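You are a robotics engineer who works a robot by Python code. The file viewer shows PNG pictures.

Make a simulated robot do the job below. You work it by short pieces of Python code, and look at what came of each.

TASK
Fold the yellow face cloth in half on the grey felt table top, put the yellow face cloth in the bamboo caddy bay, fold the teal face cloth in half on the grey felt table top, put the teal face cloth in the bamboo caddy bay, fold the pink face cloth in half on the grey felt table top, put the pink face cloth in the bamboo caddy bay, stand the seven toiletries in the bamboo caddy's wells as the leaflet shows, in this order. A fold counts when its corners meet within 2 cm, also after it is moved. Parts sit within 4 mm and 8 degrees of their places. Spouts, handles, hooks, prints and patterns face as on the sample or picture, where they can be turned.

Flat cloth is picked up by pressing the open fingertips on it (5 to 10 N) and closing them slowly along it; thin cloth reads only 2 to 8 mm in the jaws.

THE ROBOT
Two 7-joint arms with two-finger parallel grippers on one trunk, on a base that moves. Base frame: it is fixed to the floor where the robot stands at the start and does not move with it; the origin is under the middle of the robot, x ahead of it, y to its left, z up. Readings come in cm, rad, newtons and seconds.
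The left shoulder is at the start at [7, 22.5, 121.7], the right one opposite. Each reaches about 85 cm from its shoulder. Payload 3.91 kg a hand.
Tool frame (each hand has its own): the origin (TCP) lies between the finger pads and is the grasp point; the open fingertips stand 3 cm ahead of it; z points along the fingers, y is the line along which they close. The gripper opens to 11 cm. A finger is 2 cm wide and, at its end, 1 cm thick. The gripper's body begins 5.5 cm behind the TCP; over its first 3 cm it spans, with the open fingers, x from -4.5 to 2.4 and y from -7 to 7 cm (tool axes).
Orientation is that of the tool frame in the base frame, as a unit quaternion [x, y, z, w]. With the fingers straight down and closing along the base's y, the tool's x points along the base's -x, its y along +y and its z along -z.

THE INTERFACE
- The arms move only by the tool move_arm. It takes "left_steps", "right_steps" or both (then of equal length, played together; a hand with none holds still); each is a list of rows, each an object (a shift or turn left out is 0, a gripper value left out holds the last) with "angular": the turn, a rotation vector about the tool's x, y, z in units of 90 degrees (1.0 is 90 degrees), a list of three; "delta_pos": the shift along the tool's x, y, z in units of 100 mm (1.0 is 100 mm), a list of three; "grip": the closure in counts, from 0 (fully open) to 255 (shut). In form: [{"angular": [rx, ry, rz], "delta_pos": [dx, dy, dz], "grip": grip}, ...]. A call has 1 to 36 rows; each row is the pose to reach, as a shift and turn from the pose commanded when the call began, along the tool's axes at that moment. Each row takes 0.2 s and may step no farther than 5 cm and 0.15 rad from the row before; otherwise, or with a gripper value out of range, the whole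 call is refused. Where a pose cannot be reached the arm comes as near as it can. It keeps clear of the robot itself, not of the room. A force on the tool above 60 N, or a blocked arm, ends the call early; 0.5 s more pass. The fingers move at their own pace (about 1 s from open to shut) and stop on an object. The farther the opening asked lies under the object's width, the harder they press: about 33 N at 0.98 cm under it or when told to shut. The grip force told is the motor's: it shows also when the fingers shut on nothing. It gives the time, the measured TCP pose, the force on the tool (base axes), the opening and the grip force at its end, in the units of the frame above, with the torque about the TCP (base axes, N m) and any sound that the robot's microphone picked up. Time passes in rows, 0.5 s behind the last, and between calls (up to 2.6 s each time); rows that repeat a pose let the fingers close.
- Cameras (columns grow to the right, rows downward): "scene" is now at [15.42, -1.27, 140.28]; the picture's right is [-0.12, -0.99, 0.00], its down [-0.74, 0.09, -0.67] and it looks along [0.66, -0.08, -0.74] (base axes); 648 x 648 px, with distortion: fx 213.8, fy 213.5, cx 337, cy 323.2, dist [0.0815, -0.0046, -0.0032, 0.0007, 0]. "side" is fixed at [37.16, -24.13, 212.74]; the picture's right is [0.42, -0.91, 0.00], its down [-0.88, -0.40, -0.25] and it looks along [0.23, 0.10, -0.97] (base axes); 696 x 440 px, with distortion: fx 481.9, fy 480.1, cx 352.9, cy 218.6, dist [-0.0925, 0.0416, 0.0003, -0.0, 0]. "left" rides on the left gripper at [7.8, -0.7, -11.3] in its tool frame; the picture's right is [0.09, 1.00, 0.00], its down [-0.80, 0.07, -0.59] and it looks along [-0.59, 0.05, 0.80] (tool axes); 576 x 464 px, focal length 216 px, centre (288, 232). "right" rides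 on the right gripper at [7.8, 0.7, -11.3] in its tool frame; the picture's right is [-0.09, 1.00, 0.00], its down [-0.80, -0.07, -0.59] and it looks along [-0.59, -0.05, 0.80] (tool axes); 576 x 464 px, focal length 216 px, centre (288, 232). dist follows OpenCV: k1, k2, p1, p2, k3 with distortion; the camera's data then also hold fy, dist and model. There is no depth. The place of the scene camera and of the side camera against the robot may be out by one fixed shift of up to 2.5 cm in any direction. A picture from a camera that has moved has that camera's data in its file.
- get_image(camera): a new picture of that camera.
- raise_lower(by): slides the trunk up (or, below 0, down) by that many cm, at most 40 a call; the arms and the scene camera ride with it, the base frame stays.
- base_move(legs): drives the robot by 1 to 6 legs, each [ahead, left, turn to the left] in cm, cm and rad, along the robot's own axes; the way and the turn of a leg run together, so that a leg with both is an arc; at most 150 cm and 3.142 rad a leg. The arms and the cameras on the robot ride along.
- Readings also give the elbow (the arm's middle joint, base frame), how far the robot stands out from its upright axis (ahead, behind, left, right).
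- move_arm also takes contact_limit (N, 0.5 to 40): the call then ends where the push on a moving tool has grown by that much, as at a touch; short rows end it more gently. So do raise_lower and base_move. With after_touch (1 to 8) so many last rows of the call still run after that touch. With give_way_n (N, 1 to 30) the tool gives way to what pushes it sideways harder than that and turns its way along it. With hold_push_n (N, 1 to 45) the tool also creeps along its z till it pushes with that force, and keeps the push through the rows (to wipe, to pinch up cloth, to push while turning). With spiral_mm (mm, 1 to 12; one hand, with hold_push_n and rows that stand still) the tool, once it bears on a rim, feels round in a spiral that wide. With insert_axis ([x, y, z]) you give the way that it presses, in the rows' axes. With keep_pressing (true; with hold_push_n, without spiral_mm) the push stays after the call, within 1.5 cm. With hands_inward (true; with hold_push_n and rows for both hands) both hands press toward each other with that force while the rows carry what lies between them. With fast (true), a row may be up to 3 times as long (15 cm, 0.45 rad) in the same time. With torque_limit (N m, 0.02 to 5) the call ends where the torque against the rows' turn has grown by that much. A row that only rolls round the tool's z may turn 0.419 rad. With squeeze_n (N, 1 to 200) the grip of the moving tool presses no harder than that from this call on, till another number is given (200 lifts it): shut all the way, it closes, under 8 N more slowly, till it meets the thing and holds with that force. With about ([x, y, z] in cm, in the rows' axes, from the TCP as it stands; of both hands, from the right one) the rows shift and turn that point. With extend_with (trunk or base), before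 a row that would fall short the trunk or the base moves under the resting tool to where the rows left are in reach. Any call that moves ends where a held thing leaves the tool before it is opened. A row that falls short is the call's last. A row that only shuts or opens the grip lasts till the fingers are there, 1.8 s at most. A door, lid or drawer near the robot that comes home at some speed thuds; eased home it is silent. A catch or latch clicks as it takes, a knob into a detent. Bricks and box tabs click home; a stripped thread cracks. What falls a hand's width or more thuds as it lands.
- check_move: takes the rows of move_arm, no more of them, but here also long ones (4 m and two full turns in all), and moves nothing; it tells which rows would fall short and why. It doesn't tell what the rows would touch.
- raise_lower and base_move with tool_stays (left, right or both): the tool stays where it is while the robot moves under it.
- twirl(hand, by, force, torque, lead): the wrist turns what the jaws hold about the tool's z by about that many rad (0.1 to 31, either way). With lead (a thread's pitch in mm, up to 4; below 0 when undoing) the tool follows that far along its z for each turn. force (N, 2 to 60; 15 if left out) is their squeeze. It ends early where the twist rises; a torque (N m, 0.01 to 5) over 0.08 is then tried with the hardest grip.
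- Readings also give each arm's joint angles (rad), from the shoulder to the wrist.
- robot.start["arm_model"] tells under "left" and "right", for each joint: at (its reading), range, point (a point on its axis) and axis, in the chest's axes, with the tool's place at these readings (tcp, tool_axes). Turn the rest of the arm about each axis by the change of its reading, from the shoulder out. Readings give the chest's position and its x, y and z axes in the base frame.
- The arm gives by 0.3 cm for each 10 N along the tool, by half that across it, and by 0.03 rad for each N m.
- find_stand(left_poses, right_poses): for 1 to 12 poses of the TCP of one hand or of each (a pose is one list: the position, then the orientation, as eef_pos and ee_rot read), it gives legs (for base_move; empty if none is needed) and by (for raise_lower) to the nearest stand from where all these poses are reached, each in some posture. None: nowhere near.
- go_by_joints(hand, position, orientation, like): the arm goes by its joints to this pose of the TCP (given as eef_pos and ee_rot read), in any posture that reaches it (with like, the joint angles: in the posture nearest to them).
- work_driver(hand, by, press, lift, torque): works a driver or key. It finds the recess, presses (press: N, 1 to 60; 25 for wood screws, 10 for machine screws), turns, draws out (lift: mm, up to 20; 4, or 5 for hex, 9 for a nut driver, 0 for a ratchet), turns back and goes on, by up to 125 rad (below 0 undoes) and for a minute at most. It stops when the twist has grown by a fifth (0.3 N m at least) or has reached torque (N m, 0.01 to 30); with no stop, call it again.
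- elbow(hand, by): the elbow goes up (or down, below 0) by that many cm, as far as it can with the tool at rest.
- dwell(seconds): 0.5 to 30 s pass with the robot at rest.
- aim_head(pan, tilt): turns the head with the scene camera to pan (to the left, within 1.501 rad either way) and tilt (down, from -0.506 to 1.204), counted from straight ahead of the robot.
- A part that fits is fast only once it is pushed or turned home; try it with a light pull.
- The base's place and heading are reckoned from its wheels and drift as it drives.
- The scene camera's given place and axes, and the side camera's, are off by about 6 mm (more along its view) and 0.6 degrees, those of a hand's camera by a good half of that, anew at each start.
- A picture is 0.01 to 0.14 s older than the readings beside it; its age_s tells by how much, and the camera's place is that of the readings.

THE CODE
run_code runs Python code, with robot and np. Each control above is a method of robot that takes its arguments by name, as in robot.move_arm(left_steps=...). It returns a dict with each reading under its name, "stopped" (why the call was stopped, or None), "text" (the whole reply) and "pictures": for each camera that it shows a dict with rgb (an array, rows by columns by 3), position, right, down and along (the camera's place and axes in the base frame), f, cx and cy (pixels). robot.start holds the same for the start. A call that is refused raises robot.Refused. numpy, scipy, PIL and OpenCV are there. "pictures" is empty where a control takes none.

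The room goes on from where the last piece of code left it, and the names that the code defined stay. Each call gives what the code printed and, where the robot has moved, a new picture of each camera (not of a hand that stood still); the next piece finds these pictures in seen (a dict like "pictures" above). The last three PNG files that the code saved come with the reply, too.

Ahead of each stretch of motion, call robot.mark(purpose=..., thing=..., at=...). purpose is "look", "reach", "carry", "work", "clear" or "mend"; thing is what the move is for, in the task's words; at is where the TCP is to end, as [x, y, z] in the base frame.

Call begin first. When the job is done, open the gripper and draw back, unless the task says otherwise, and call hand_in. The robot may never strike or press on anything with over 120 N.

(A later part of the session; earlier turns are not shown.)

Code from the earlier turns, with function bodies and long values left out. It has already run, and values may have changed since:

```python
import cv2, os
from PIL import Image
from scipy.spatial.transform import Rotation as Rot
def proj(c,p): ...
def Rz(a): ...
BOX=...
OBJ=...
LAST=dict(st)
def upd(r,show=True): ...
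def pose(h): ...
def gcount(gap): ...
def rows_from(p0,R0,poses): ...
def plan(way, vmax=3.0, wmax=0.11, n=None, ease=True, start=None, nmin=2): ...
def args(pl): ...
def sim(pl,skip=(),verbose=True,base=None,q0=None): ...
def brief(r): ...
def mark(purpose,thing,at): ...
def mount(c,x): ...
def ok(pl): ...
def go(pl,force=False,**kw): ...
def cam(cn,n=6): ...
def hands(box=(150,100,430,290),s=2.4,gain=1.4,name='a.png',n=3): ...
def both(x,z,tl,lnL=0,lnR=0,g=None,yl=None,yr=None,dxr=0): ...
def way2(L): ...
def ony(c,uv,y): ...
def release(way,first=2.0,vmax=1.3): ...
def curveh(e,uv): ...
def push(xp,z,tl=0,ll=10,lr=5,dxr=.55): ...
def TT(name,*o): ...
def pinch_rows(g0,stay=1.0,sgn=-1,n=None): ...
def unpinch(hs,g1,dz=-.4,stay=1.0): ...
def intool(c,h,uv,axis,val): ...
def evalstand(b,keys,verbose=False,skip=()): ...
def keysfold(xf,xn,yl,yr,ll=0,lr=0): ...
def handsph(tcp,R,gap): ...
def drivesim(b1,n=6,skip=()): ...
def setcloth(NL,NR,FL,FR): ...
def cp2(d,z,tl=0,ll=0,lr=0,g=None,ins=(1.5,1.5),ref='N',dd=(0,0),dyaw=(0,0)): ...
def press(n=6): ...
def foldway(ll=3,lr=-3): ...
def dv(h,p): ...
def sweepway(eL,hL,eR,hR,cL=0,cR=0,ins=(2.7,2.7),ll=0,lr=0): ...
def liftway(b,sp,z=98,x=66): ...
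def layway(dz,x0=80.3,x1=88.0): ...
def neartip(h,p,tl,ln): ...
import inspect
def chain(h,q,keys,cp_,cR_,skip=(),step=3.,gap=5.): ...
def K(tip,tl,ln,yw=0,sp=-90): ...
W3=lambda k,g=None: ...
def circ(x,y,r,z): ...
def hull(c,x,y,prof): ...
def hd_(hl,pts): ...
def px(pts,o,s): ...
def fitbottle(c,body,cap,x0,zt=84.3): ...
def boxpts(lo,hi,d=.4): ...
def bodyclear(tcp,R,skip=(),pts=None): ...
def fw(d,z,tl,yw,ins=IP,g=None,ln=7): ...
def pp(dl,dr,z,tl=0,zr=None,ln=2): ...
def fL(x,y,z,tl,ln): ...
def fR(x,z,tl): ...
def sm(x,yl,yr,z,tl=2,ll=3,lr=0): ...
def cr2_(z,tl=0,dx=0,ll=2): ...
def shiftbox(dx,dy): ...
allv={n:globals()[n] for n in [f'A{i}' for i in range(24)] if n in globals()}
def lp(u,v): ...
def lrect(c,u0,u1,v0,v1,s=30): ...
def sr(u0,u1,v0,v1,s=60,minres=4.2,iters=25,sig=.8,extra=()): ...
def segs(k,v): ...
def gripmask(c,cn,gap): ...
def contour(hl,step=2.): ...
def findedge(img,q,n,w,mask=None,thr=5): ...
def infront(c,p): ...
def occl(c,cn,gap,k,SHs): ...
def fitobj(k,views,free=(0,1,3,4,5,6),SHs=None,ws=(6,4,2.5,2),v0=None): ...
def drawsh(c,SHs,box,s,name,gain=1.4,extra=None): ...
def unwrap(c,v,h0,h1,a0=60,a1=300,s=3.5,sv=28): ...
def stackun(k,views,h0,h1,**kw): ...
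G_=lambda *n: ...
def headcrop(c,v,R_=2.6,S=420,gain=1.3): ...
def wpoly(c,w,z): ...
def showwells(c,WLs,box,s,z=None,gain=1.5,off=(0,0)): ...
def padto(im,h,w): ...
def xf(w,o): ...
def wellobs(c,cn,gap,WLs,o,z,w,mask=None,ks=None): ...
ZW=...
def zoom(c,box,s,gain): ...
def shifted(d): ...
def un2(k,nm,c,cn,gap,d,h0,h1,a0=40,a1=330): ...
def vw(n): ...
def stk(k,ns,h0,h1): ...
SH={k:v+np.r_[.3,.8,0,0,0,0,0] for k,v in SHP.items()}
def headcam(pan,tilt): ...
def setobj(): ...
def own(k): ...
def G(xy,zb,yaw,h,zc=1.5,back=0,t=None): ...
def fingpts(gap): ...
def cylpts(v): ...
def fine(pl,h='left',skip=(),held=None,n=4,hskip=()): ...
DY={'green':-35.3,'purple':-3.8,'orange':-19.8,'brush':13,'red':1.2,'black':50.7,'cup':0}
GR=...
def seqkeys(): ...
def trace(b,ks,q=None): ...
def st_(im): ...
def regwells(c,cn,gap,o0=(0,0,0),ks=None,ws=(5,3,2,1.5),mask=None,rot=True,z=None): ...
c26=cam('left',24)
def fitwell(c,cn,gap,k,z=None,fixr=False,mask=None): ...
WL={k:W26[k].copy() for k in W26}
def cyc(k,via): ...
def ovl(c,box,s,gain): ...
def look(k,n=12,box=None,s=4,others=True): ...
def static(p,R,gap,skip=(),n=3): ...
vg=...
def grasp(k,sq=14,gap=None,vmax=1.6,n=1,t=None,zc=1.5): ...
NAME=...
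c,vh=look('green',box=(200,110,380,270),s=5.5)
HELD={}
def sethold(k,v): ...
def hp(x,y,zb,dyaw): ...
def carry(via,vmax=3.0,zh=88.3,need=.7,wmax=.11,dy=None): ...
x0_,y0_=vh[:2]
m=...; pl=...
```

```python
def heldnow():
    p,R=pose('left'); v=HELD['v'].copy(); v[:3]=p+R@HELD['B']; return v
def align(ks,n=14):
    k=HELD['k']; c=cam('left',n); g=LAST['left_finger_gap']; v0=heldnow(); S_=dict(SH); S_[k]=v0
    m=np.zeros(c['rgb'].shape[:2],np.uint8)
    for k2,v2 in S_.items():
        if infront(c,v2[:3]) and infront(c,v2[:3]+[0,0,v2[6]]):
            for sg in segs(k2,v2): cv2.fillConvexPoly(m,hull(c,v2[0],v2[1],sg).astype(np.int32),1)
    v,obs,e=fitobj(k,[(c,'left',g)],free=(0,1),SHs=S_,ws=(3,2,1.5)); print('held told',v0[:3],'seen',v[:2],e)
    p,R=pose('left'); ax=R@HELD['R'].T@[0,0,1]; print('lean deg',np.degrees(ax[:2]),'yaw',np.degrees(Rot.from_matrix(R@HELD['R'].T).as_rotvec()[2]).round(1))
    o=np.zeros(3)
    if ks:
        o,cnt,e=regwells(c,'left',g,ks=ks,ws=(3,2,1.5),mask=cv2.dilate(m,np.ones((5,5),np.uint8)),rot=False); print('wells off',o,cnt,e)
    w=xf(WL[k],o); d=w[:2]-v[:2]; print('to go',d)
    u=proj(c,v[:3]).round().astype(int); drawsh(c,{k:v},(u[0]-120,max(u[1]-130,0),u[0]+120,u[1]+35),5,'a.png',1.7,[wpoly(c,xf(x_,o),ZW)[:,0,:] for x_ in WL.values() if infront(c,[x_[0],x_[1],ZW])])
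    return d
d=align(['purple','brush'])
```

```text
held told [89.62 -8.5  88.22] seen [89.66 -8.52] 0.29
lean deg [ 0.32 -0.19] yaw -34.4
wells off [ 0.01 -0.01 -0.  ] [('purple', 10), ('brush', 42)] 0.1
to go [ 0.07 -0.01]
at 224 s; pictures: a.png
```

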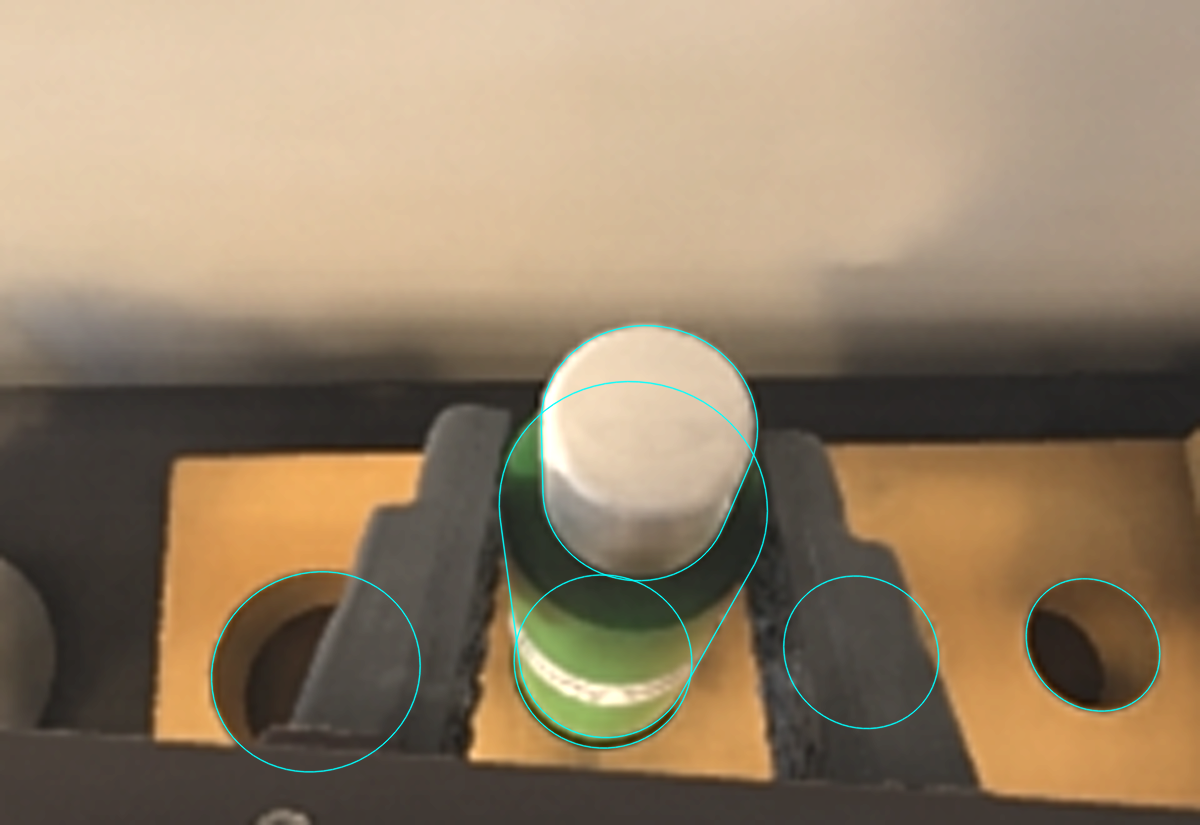

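```python
def insert(dxy=(0,0),zb=84.8,dy=None,lim=6):
    k=HELD['k']; d=DY[k] if dy is None else dy; w=WL[k][:2]+dxy; z0=heldnow()[2]; p0,R0=pose('left')
    zs=[z0-.15,z0-.4]; 
    while zs[-1]-.42>zb+.45: zs.append(zs[-1]-(.3 if zs[-1]>87.2 else .42))
    zs+=[(zs[-1]+zb)/2+.03,zb+.08,zb]
    pl={'left':(p0,R0,[hp(w[0],w[1],z,d) for z in zs])}; fine(pl,skip=own(k))
    mark('carry',NAME[k],pl['left'][2][-1][0]); r=go(pl,contact_limit=lim); print('bottom',heldnow()[:3]); return r
r=insert()
c=cam('left',8); v=heldnow(); u=proj(c,v[:3]).round().astype(int); drawsh(c,{'green':v},(u[0]-120,u[1]-130,u[0]+120,u[1]+35),5,'a.png',1.7);
```

```text
[('f:block', 2.98), ('b:block', 5.38), ('f:table', 6.08), ('f:back', 7.28)]
t 227.4 stopped: stopped in row 11 (left hand): the force on the tool changed by as much as was asked; the commanded pose now lies on the row's line, as far along as the tool got
  left tcp [88.59 -8.39 93.42] tip [90.95 -8.66 91.59] F [-3.4  0.7 -1. ] gap 3.43 gf 12.5 q [ 1.39  0.7  -2.08  1.46 -0.26 -0.78 -0.9 ] elb [60.3, 17.7, 128.2]
  right tcp [ 65.78 -42.59  97.16] tip [ 67.37 -43.    94.65] F [-0.5  2.1 -1. ] gap 4.47 gf 0.0 q [ 0.04  0.03 -0.26  1.86  0.29 -1.31  1.17] elb [21.0, -36.0, 103.6]
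  > left joints allow a turn about the tool's z of: [2.618, -5.934]
  > stopped in row 11 (left hand): the force on the tool changed by as much as was asked; the commanded pose now lies on the row's line, as far along as the tool got
bottom [89.85 -8.55 85.11]
at 227 s; pictures: scene, left, side, a.png
```

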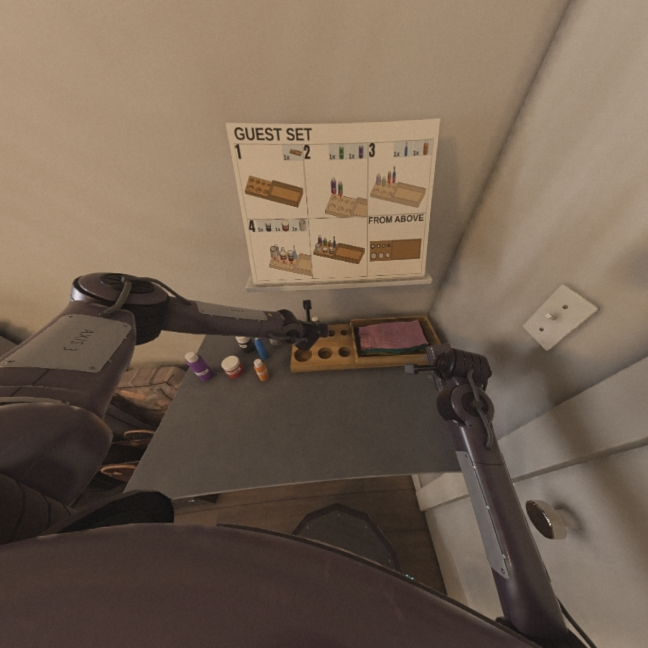

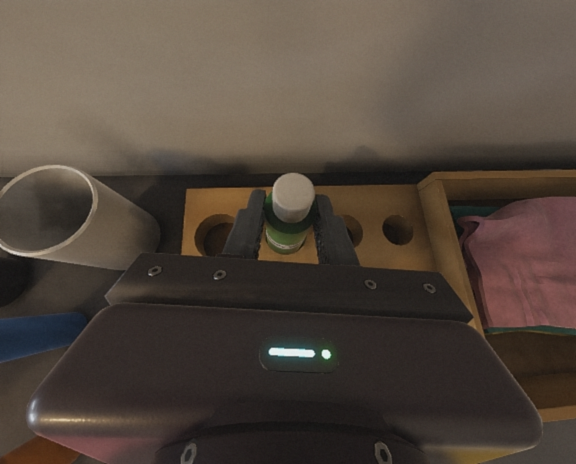

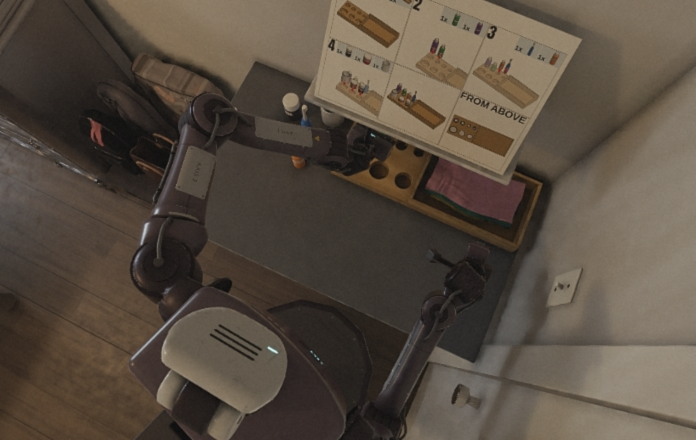

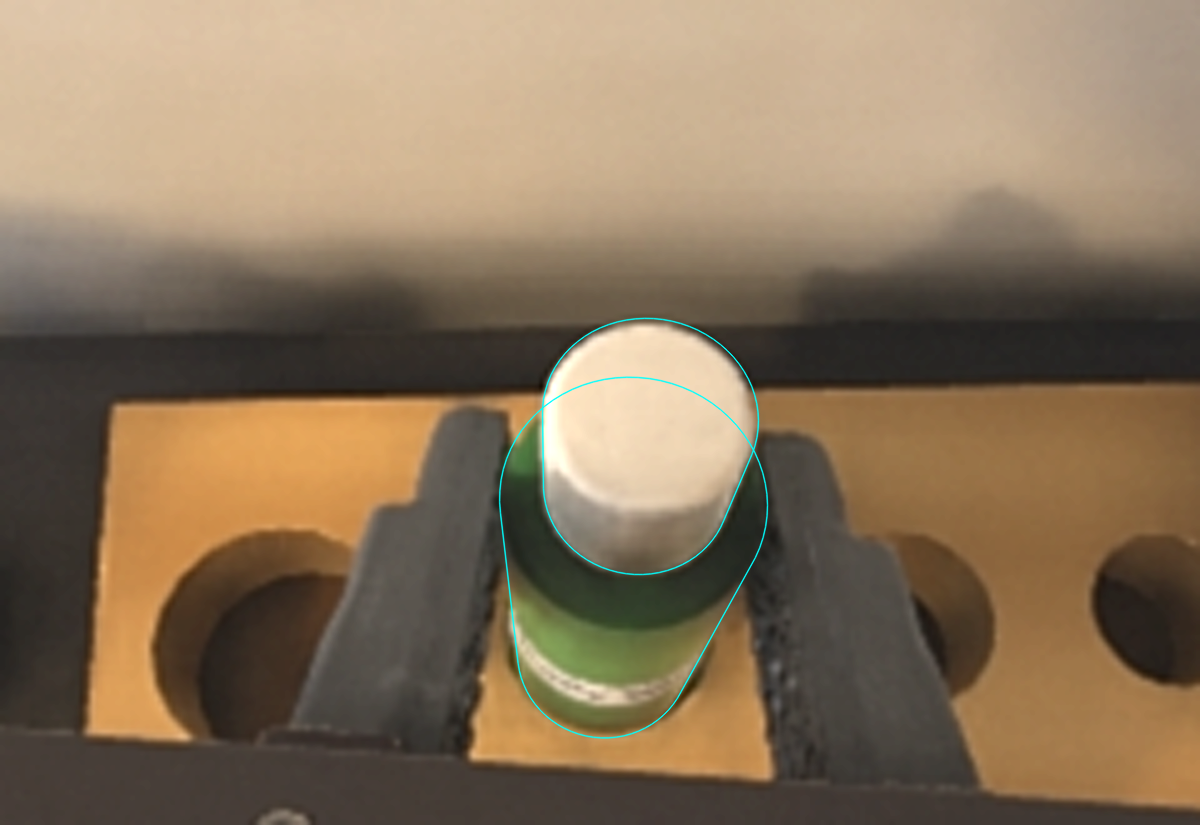

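```python
def placed():
    k=HELD['k']; v=HELD['v'].copy(); v[:2]=WL[k][:2]; v[2]=85.0; SH[k]=v; setobj()
def leave(via,nxt,gopen,gnext,back=5.0,vmax=3.4,t=None,preback=5.5,zc=1.5):
    k=HELD['k']; p,R=pose('left'); g0=LAST['left_finger_gap']
    w=[(p-R[:,2]*2.5+[0,0,.1],R,gopen),(p-R[:,2]*back+[0,0,.2],R,gopen)]+[W3(x_) for x_ in via]
    if nxt:
        v=SH[nxt]; g=GR[nxt]; w.append(W3(G(v[:2],v[2],g['yp'],g['h'],back=preback,t=t,zc=zc)))
    if len(w)>3: w[3]=(*w[3][:2],gnext)
    else: w[-1]=(*w[-1][:2],gnext)
    LAST['left_finger_gap']=gopen; pl=plan({'left':w},vmax=vmax,wmax=.125); pl['left'][2].insert(0,(p,R,gopen)); sim(pl,skip=own(k)); m=fine(pl,skip=own(k),n=5)
    m2=fine({'left':(p,R,pl['left'][2][:])},skip=[x_ for x_ in list(OBJ)+list(BOX) if x_ not in own(k)],n=2); LAST['left_finger_gap']=g0
    return pl,m
placed(); GR['purple'].update(h=8.4,yp=-3.5)
pl,m=leave([K([79.5,-1,98],52,0,-5,-180),K([73,13,99],52,0,-4,-180),K([69.5,25,98.5],52,0,-3.5,-180)],'purple',4.4,6.2)
```

```text
left 18 rows; ik err 0.0 margin 0.23 q [ 1.2   1.94 -2.13  1.95  0.26 -0.22 -1.61] [('shelf', 2.6), ('f:purple', 2.7), ('f:purple^', 3.0), ('f:block', 3.4)]
arms apart 21.1
[('f:purple', 2.54), ('f:purple^', 2.73), ('f:block', 3.29), ('b:green^', 4.02), ('f:orange^', 4.51)]
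[('f:green', 0.44), ('f:green^', 1.01)]
at 227 s; pictures: none, as the robot has not moved
```

```python
def letgo(gopen,back=6.0,up=.3,vmax=2.2):
    k=HELD['k']; p,R=pose('left'); g0=LAST['left_finger_gap']; LAST['left_finger_gap']=gopen
    pl=plan({'left':[(p-R[:,2]*back+[0,0,up],R,gopen)]},vmax=vmax); pl['left'][2].insert(0,(p,R,gopen)); sim(pl,skip=own(k)); m=fine(pl,skip=own(k)); LAST['left_finger_gap']=g0
    if m<.15: print('too tight'); return
    mark('clear',NAME[k],pl['left'][2][-1][0]); return go(pl)
def checkplaced(k,h0=2.8,h1=6):
    c=cam('left',16); v,obs,e=fitobj(k,[(c,'left',LAST['left_finger_gap'])],free=(0,1),ws=(3,2,1.5)); print(k,'off well',(v[:2]-WL[k][:2]),e)
    u=proj(c,v[:3]+[0,0,v[6]*.6]).round().astype(int); im=drawsh(c,{k:v},(max(u[0]-110,0),max(u[1]-75,0),u[0]+110,u[1]+65),5,None,1.7)
    if k not in('cup','brush'): im=np.vstack([im,padto(unwrap(c,v,h0,h1,90,270,6.1,40),int((h1-h0)*40),im.shape[1])])
    Image.fromarray(im).save('a.png'); return c,v
r=letgo(4.4); c,v=checkplaced('green')
```

```text
left 6 rows; ik err 0.0 margin 0.49 q [ 1.46  0.83 -2.05  1.73 -0.37 -0.9  -0.86] [('shelf', 2.8), ('f:block', 3.4), ('leaf1', 4.1), ('brkL', 5.3)]
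arms apart 20.9
[('f:block', 3.29), ('b:green^', 4.02), ('b:green', 4.9), ('b:block', 5.64)]
t 229.4 stopped: None
  left tcp [83.82 -7.85 97.37] tip [86.18 -8.12 95.54] F [-2.9  0.9 -2. ] gap 4.42 gf 0.0 q [ 1.45  0.84 -2.05  1.73 -0.36 -0.91 -0.87] elb [59.1, 21.3, 130.0]
  right tcp [ 65.77 -42.57  97.14] tip [ 67.36 -42.99  94.63] F [-0.5  2.1 -1. ] gap 4.47 gf 0.1 q [ 0.04  0.03 -0.26  1.86  0.29 -1.31  1.17] elb [21.0, -36.0, 103.6]
  > left joints allow a turn about the tool's z of: [2.618, -6.283]
green off well [0.06 0.03] 0.29
at 229 s; pictures: scene, left, side, a.png
```

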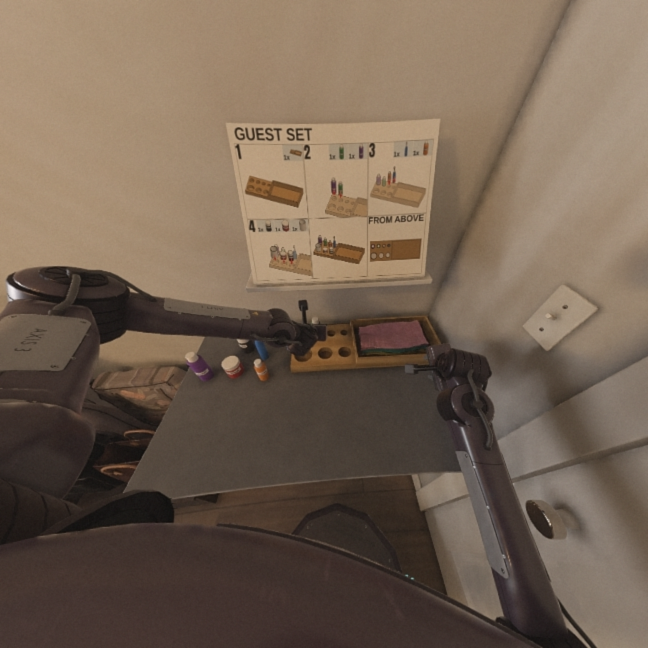

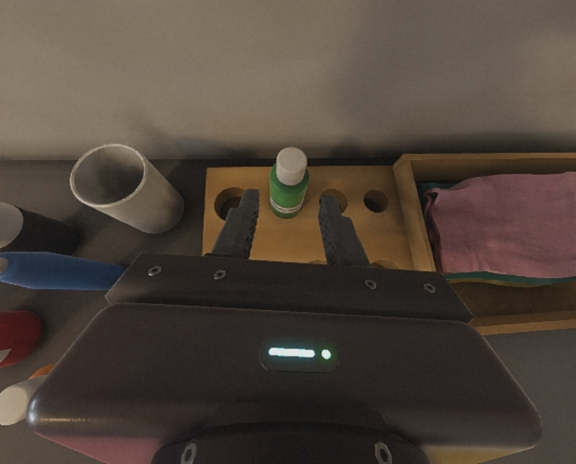

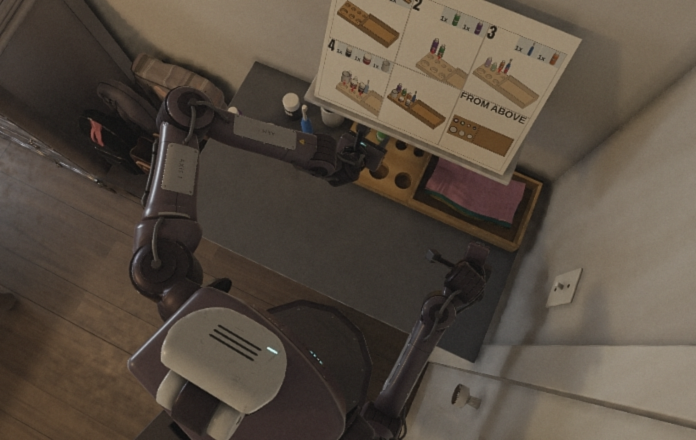

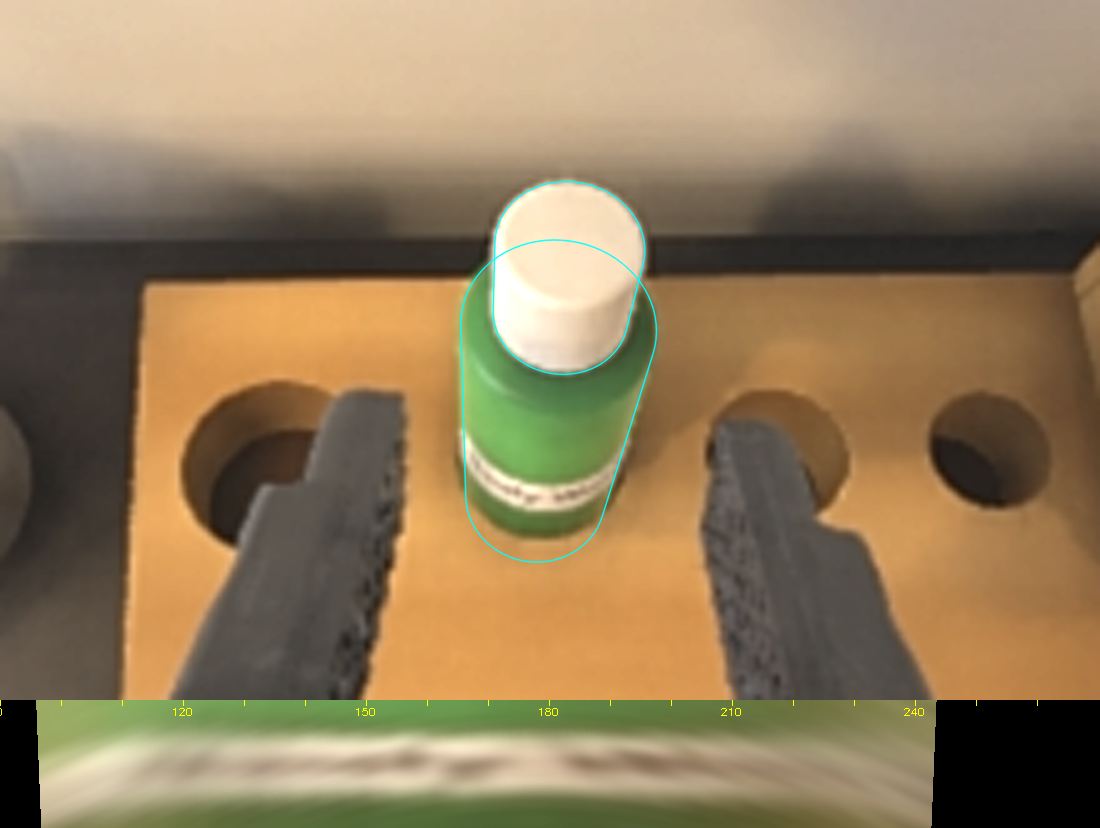

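```python
def goto(k,via,gap,back=5.5,need=1.2,t=None,zc=1.5,vmax=3.6):
    v=SH[k]; g=GR[k]; pre=G(v[:2],v[2],g['yp'],g['h'],back=back,t=t,zc=zc)
    w=[W3(x_) for x_ in via]+[W3(pre,gap)]; i=min(1,len(w)-1); w[i]=(*w[i][:2],gap)
    pl=plan({'left':w},vmax=vmax,wmax=.125); sim(pl); m=fine(pl)
    if m<need: print('too tight'); return None
    mark('reach',NAME[k],pre[0]); return go(pl)
r=goto('purple',[K([79,0,98],52,0,-5,-180),K([73,13,98.5],52,0,-4,-180),K([70,25,97.8],52,0,-3.5,-180)],6.2)
if r:
    c,vp=look('purple'); Image.fromarray(unwrap(c,vp,2.8,6,90,270,6,40)).save('b.png')
```

```text
left 15 rows; ik err 0.0 margin 0.24 q [ 1.19  1.94 -2.12  1.95  0.26 -0.22 -1.61] [('shelf', 2.6), ('f:purple', 2.7), ('f:purple^', 3.0), ('f:green^', 3.4)]
arms apart 21.3
[('f:purple', 2.54), ('f:purple^', 2.73), ('f:green^', 3.14), ('f:green', 3.79)]
t 232.9 stopped: None
  left tcp [70.65 29.78 97.13] tip [73.   29.64 95.27] F [-2.9  0.5 -0.4] gap 6.29 gf 0.1 q [ 1.23  1.95 -2.15  1.95  0.24 -0.22 -1.62] elb [32.6, 38.0, 135.7]
  right tcp [ 65.75 -42.56  97.18] tip [ 67.34 -42.98  94.67] F [ 0.4  2.  -0.6] gap 4.47 gf 0.1 q [ 0.04  0.02 -0.26  1.86  0.29 -1.31  1.17] elb [21.1, -35.8, 103.7]
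  > left joints allow a turn about the tool's z of: [1.396, -5.061]
purple [76.02 29.38] moved [-0.21 -0.02] 0.18 [78, 65]
at 233 s; pictures: scene, left, side, a.png, b.png
```

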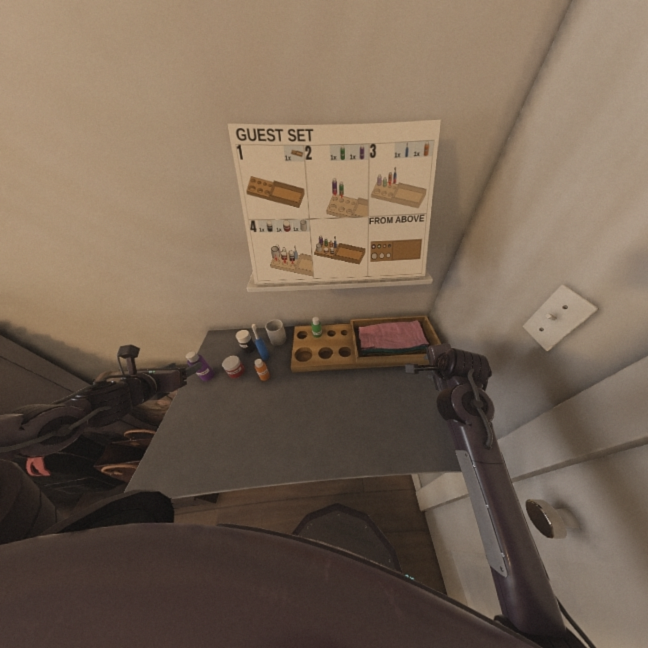

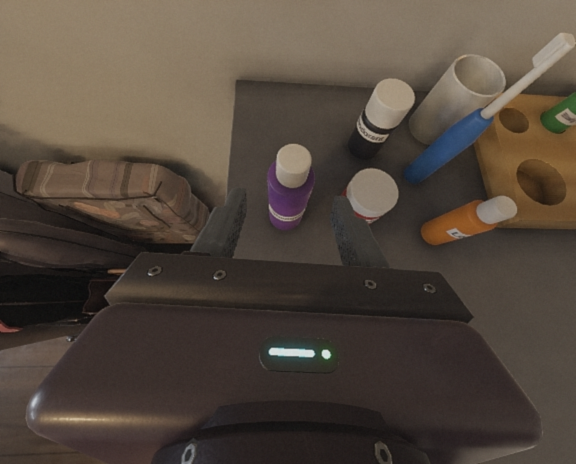

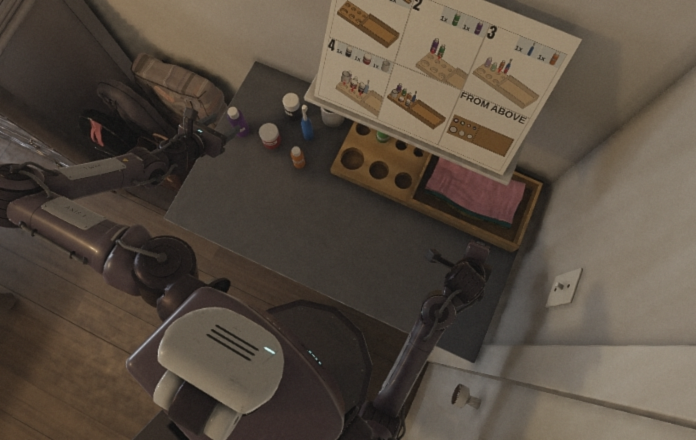

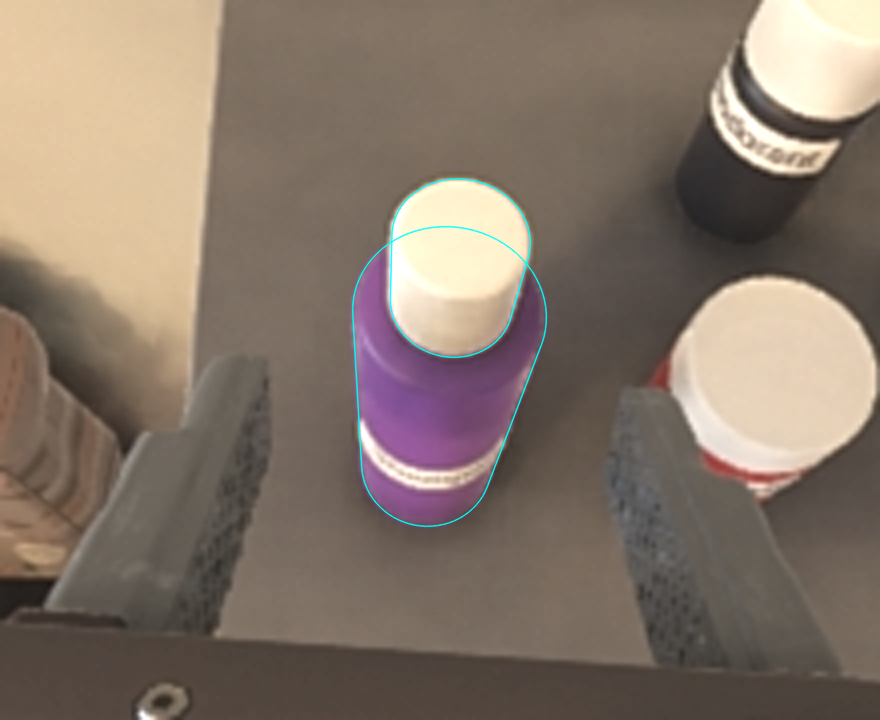

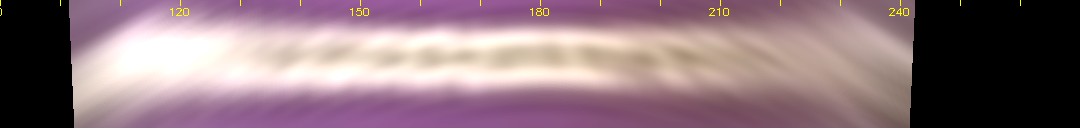

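```python
A27={'left':cam('left',20)}; allv['A27']=A27
SH['purple'][:2]=vp[:2]
for k in('black','red','orange','brush','cup'):
    v,obs,e=fitobj(k,[(A27['left'],'left',6.3),(c26,'left',6.5)],free=(0,1)); print(k,v[:2],(v-SH[k])[:2],e); SH[k][:2]=v[:2]
setobj()
r=grasp('purple')
c,vh=look('purple',box=(200,110,380,270),s=5.5)
```

```text
black [86.96 18.13] [-0.19  0.19] 0.38
red [76.95 20.17] [0.07 0.05] 0.39
orange [74.    9.94] [0.07 0.05] 0.33
brush [82.52 11.25] [-0.02  0.11] 0.34
cup [90.77  7.44] [0.07 0.12] 0.25
left 6 rows; ik err 0.0 margin 0.43 q [ 1.13  1.72 -2.12  1.77  0.32 -0.25 -1.51] [('f:red^', 2.8), ('f:red', 4.0), ('red^', 8.3), ('table', 9.1)]
arms apart 33.0
[('f:purple', 1.08), ('f:purple^', 1.87), ('f:red^', 2.64), ('b:purple^', 3.61)]
t 237.1 stopped: None
  left tcp [74.92 29.49 93.6 ] tip [77.29 29.34 91.77] F [-3.2 -0.8 -1.5] gap 3.95 gf 12.6 q [ 1.24  1.73 -2.21  1.76  0.32 -0.24 -1.53] elb [38.6, 37.4, 133.51]
  right tcp [ 65.77 -42.55  97.16] tip [ 67.36 -42.97  94.65] F [ 0.5  1.7 -0.6] gap 4.47 gf 0.2 q [ 0.04  0.02 -0.26  1.86  0.29 -1.31  1.17] elb [21.1, -35.8, 103.7]
  > left joints allow a turn about the tool's z of: [1.396, -4.538]
purple [76.07 29.41] moved [0.06 0.03] 0.2 [20, 66]
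at 237 s; pictures: scene, left, side, a.png
```

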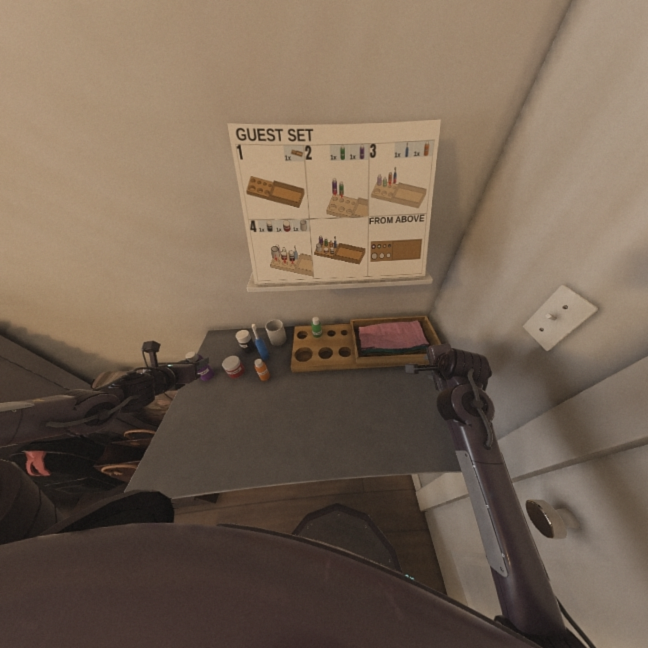

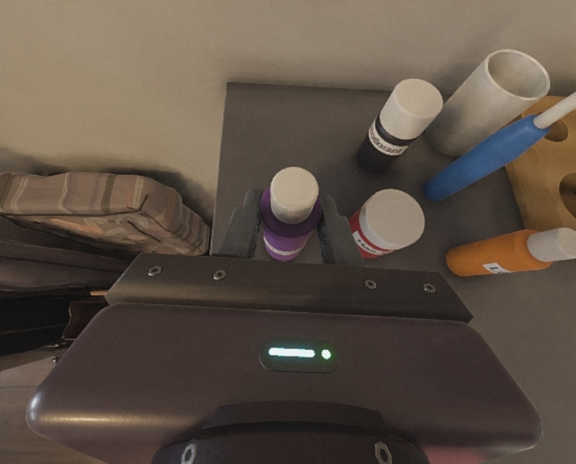

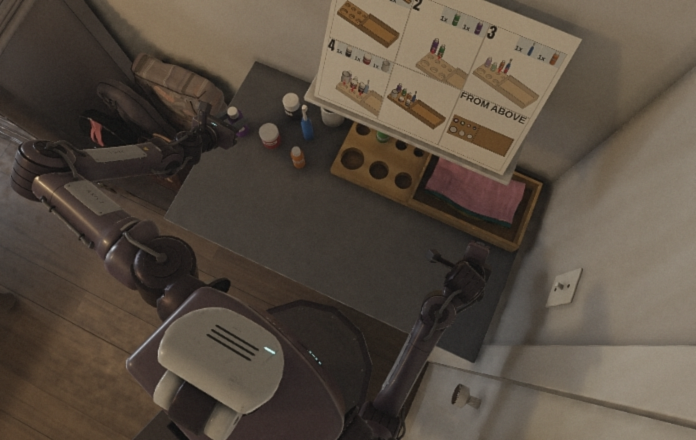

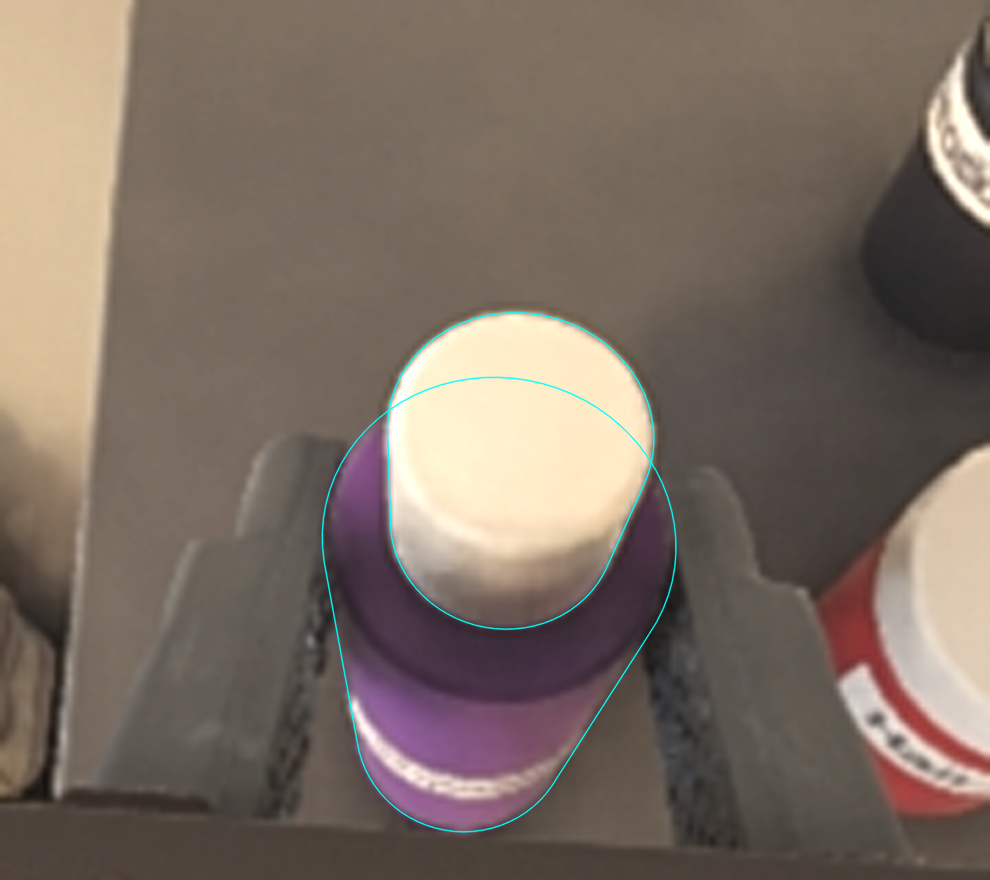

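```python
sethold('purple',vh); DY['purple']=180-183.3; x0_,y0_=vh[:2]
pl,m=carry([(x0_,y0_-.1,87.5,0),(75.8,26,92.6,.1),(75.3,18,95.2,.3),(75.5,9.5,95.3,.5),(78.5,2.5,92.5,.8),(85,-1.7,89.6,1)])
mark('carry','purple bottle',pl['left'][2][-1][0])
if m>.7:
    r=go(pl); d=align(['orange','brush'])
```

```text
left 18 rows; ik err 0.0 margin 0.24 q [ 1.28  0.98 -1.82  1.62 -0.25 -0.75 -1.16] [('shelf', 1.4), ('brkL', 1.6), ('f:green^', 1.7), ('f:green', 2.2)]
arms apart 27.1
[('h:block', 0.8), ('f:green^', 1.59), ('h:orange^', 1.73), ('f:green', 1.85), ('h:green', 2.2)]
t 241.1 stopped: None
  left tcp [88.71 -2.44 97.6 ] tip [91.05 -2.73 95.75] F [-3.7  0.8 -3.1] gap 3.95 gf 12.4 q [ 1.26  0.98 -1.79  1.62 -0.26 -0.75 -1.18] elb [56.3, 25.2, 127.6]
  right tcp [ 65.78 -42.57  97.15] tip [ 67.37 -42.99  94.64] F [ 0.4  1.8 -0.5] gap 4.47 gf 0.1 q [ 0.04  0.03 -0.26  1.86  0.29 -1.31  1.17] elb [20.9, -35.9, 103.7]
  > left joints allow a turn about the tool's z of: [2.269, -6.283]
held told [89.79 -2.57 88.29] seen [89.86 -2.57] 0.24
lean deg [ 0.41 -0.11] yaw -3.3
wells off [ 0.   -0.01  0.  ] [('orange', 27), ('brush', 36)] 0.1
to go [-0.14  0.05]
at 241 s; pictures: scene, left, side, a.png
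```

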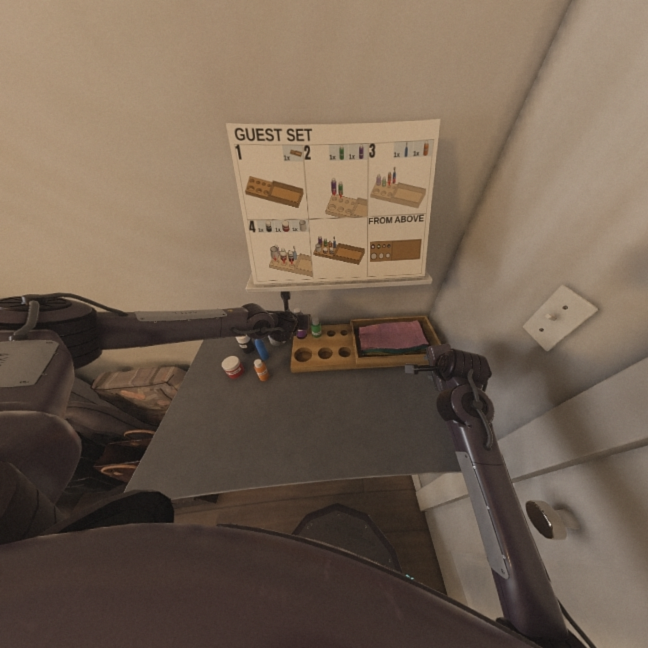

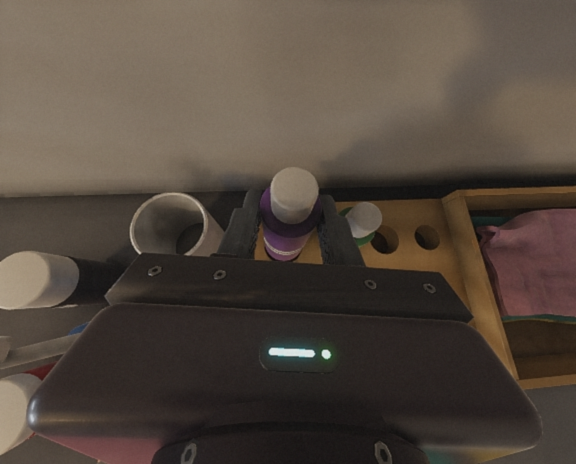

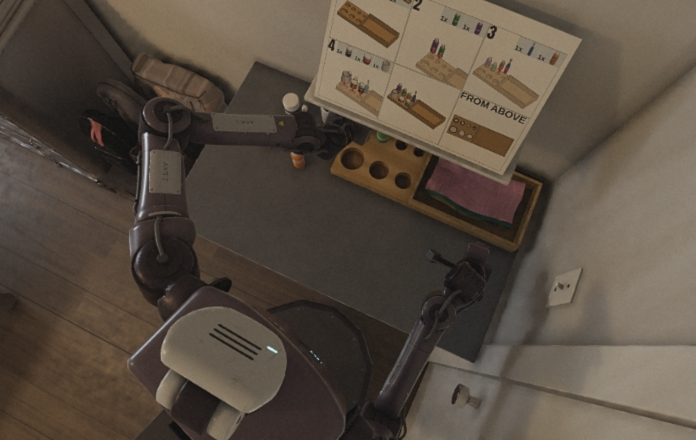

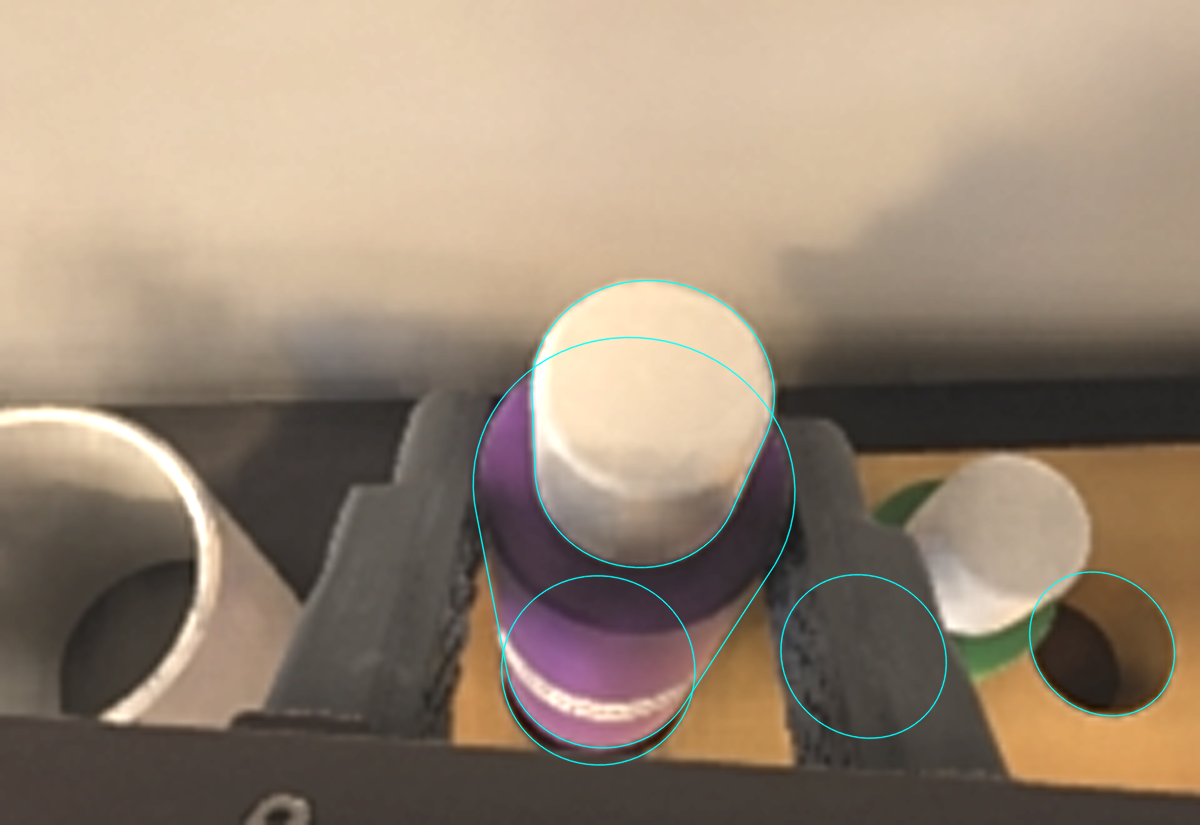

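```python
r=insert(dxy=np.array([.0,-.01]),zb=84.85)
```

```text
[('f:green', 0.73), ('f:green^', 1.24), ('f:cup', 3.26), ('f:block', 4.02)]
t 243.7 stopped: None
  left tcp [88.54 -2.34 94.33] tip [90.91 -2.63 92.51] F [-3.5  0.1  1.3] gap 3.95 gf 12.8 q [ 1.2   0.94 -1.84  1.56 -0.13 -0.74 -1.22] elb [56.5, 24.3, 126.3]
  right tcp [ 65.75 -42.57  97.15] tip [ 67.34 -42.99  94.64] F [ 0.3  1.7 -0.6] gap 4.47 gf 0.1 q [ 0.04  0.03 -0.26  1.86  0.29 -1.31  1.17] elb [20.9, -35.9, 103.7]
  > left joints allow a turn about the tool's z of: [2.269, -6.283]
bottom [89.74 -2.5  85.04]
at 244 s; pictures: scene, left, side
```

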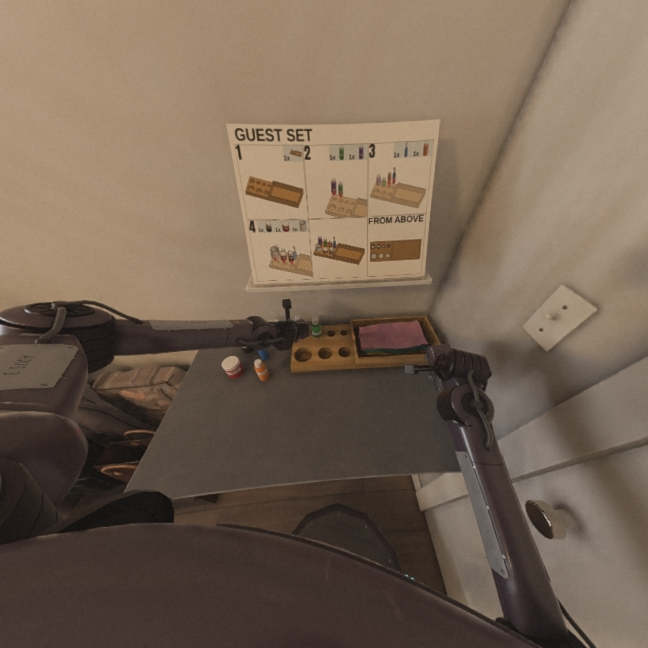

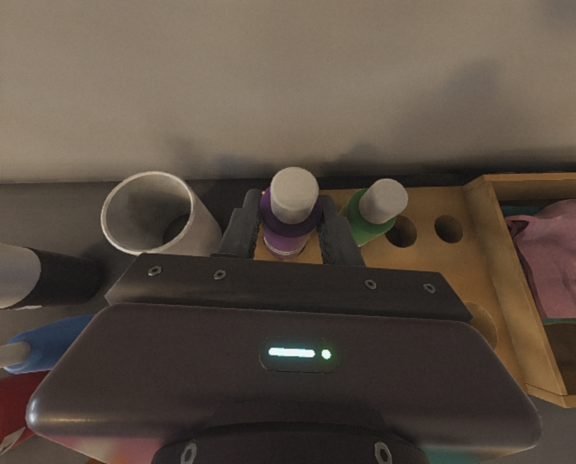

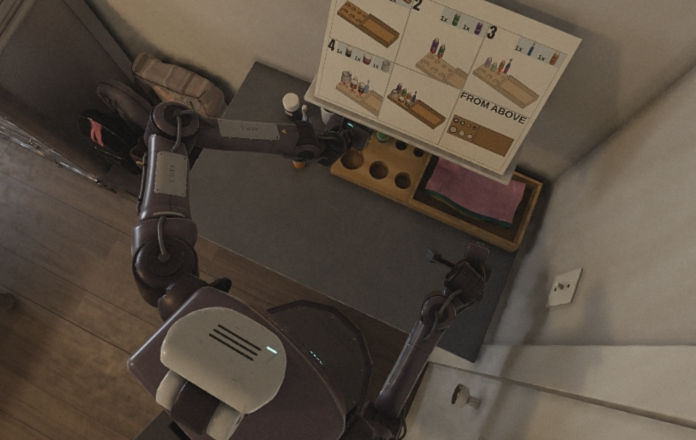

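```python
placed(); r=letgo(4.6); c,v=checkplaced('purple')
```

```text
left 6 rows; ik err 0.0 margin 0.69 q [ 1.24  1.09 -1.82  1.82 -0.19 -0.86 -1.21] [('f:green', 0.9), ('f:green^', 1.4), ('brkL', 2.5), ('shelf', 3.3)]
arms apart 26.7
[('f:green', 0.49), ('f:green^', 0.96), ('f:cup', 2.91), ('b:purple^', 3.65)]
t 246.4 stopped: None
  left tcp [83.84 -1.71 97.98] tip [86.21 -2.   96.16] F [-3.  -0.2 -2.2] gap 4.63 gf 0.0 q [ 1.26  1.08 -1.85  1.81 -0.18 -0.85 -1.2 ] elb [54.5, 27.6, 128.3]
  right tcp [ 65.78 -42.56  97.16] tip [ 67.37 -42.98  94.65] F [ 0.4  2.2 -0.2] gap 4.47 gf 0.0 q [ 0.04  0.03 -0.26  1.86  0.29 -1.31  1.17] elb [21.0, -36.0, 103.7]
  > left joints allow a turn about the tool's z of: [2.269, -6.283]
purple off well [0.04 0.04] 0.23
at 246 s; pictures: scene, left, side, a.png
```

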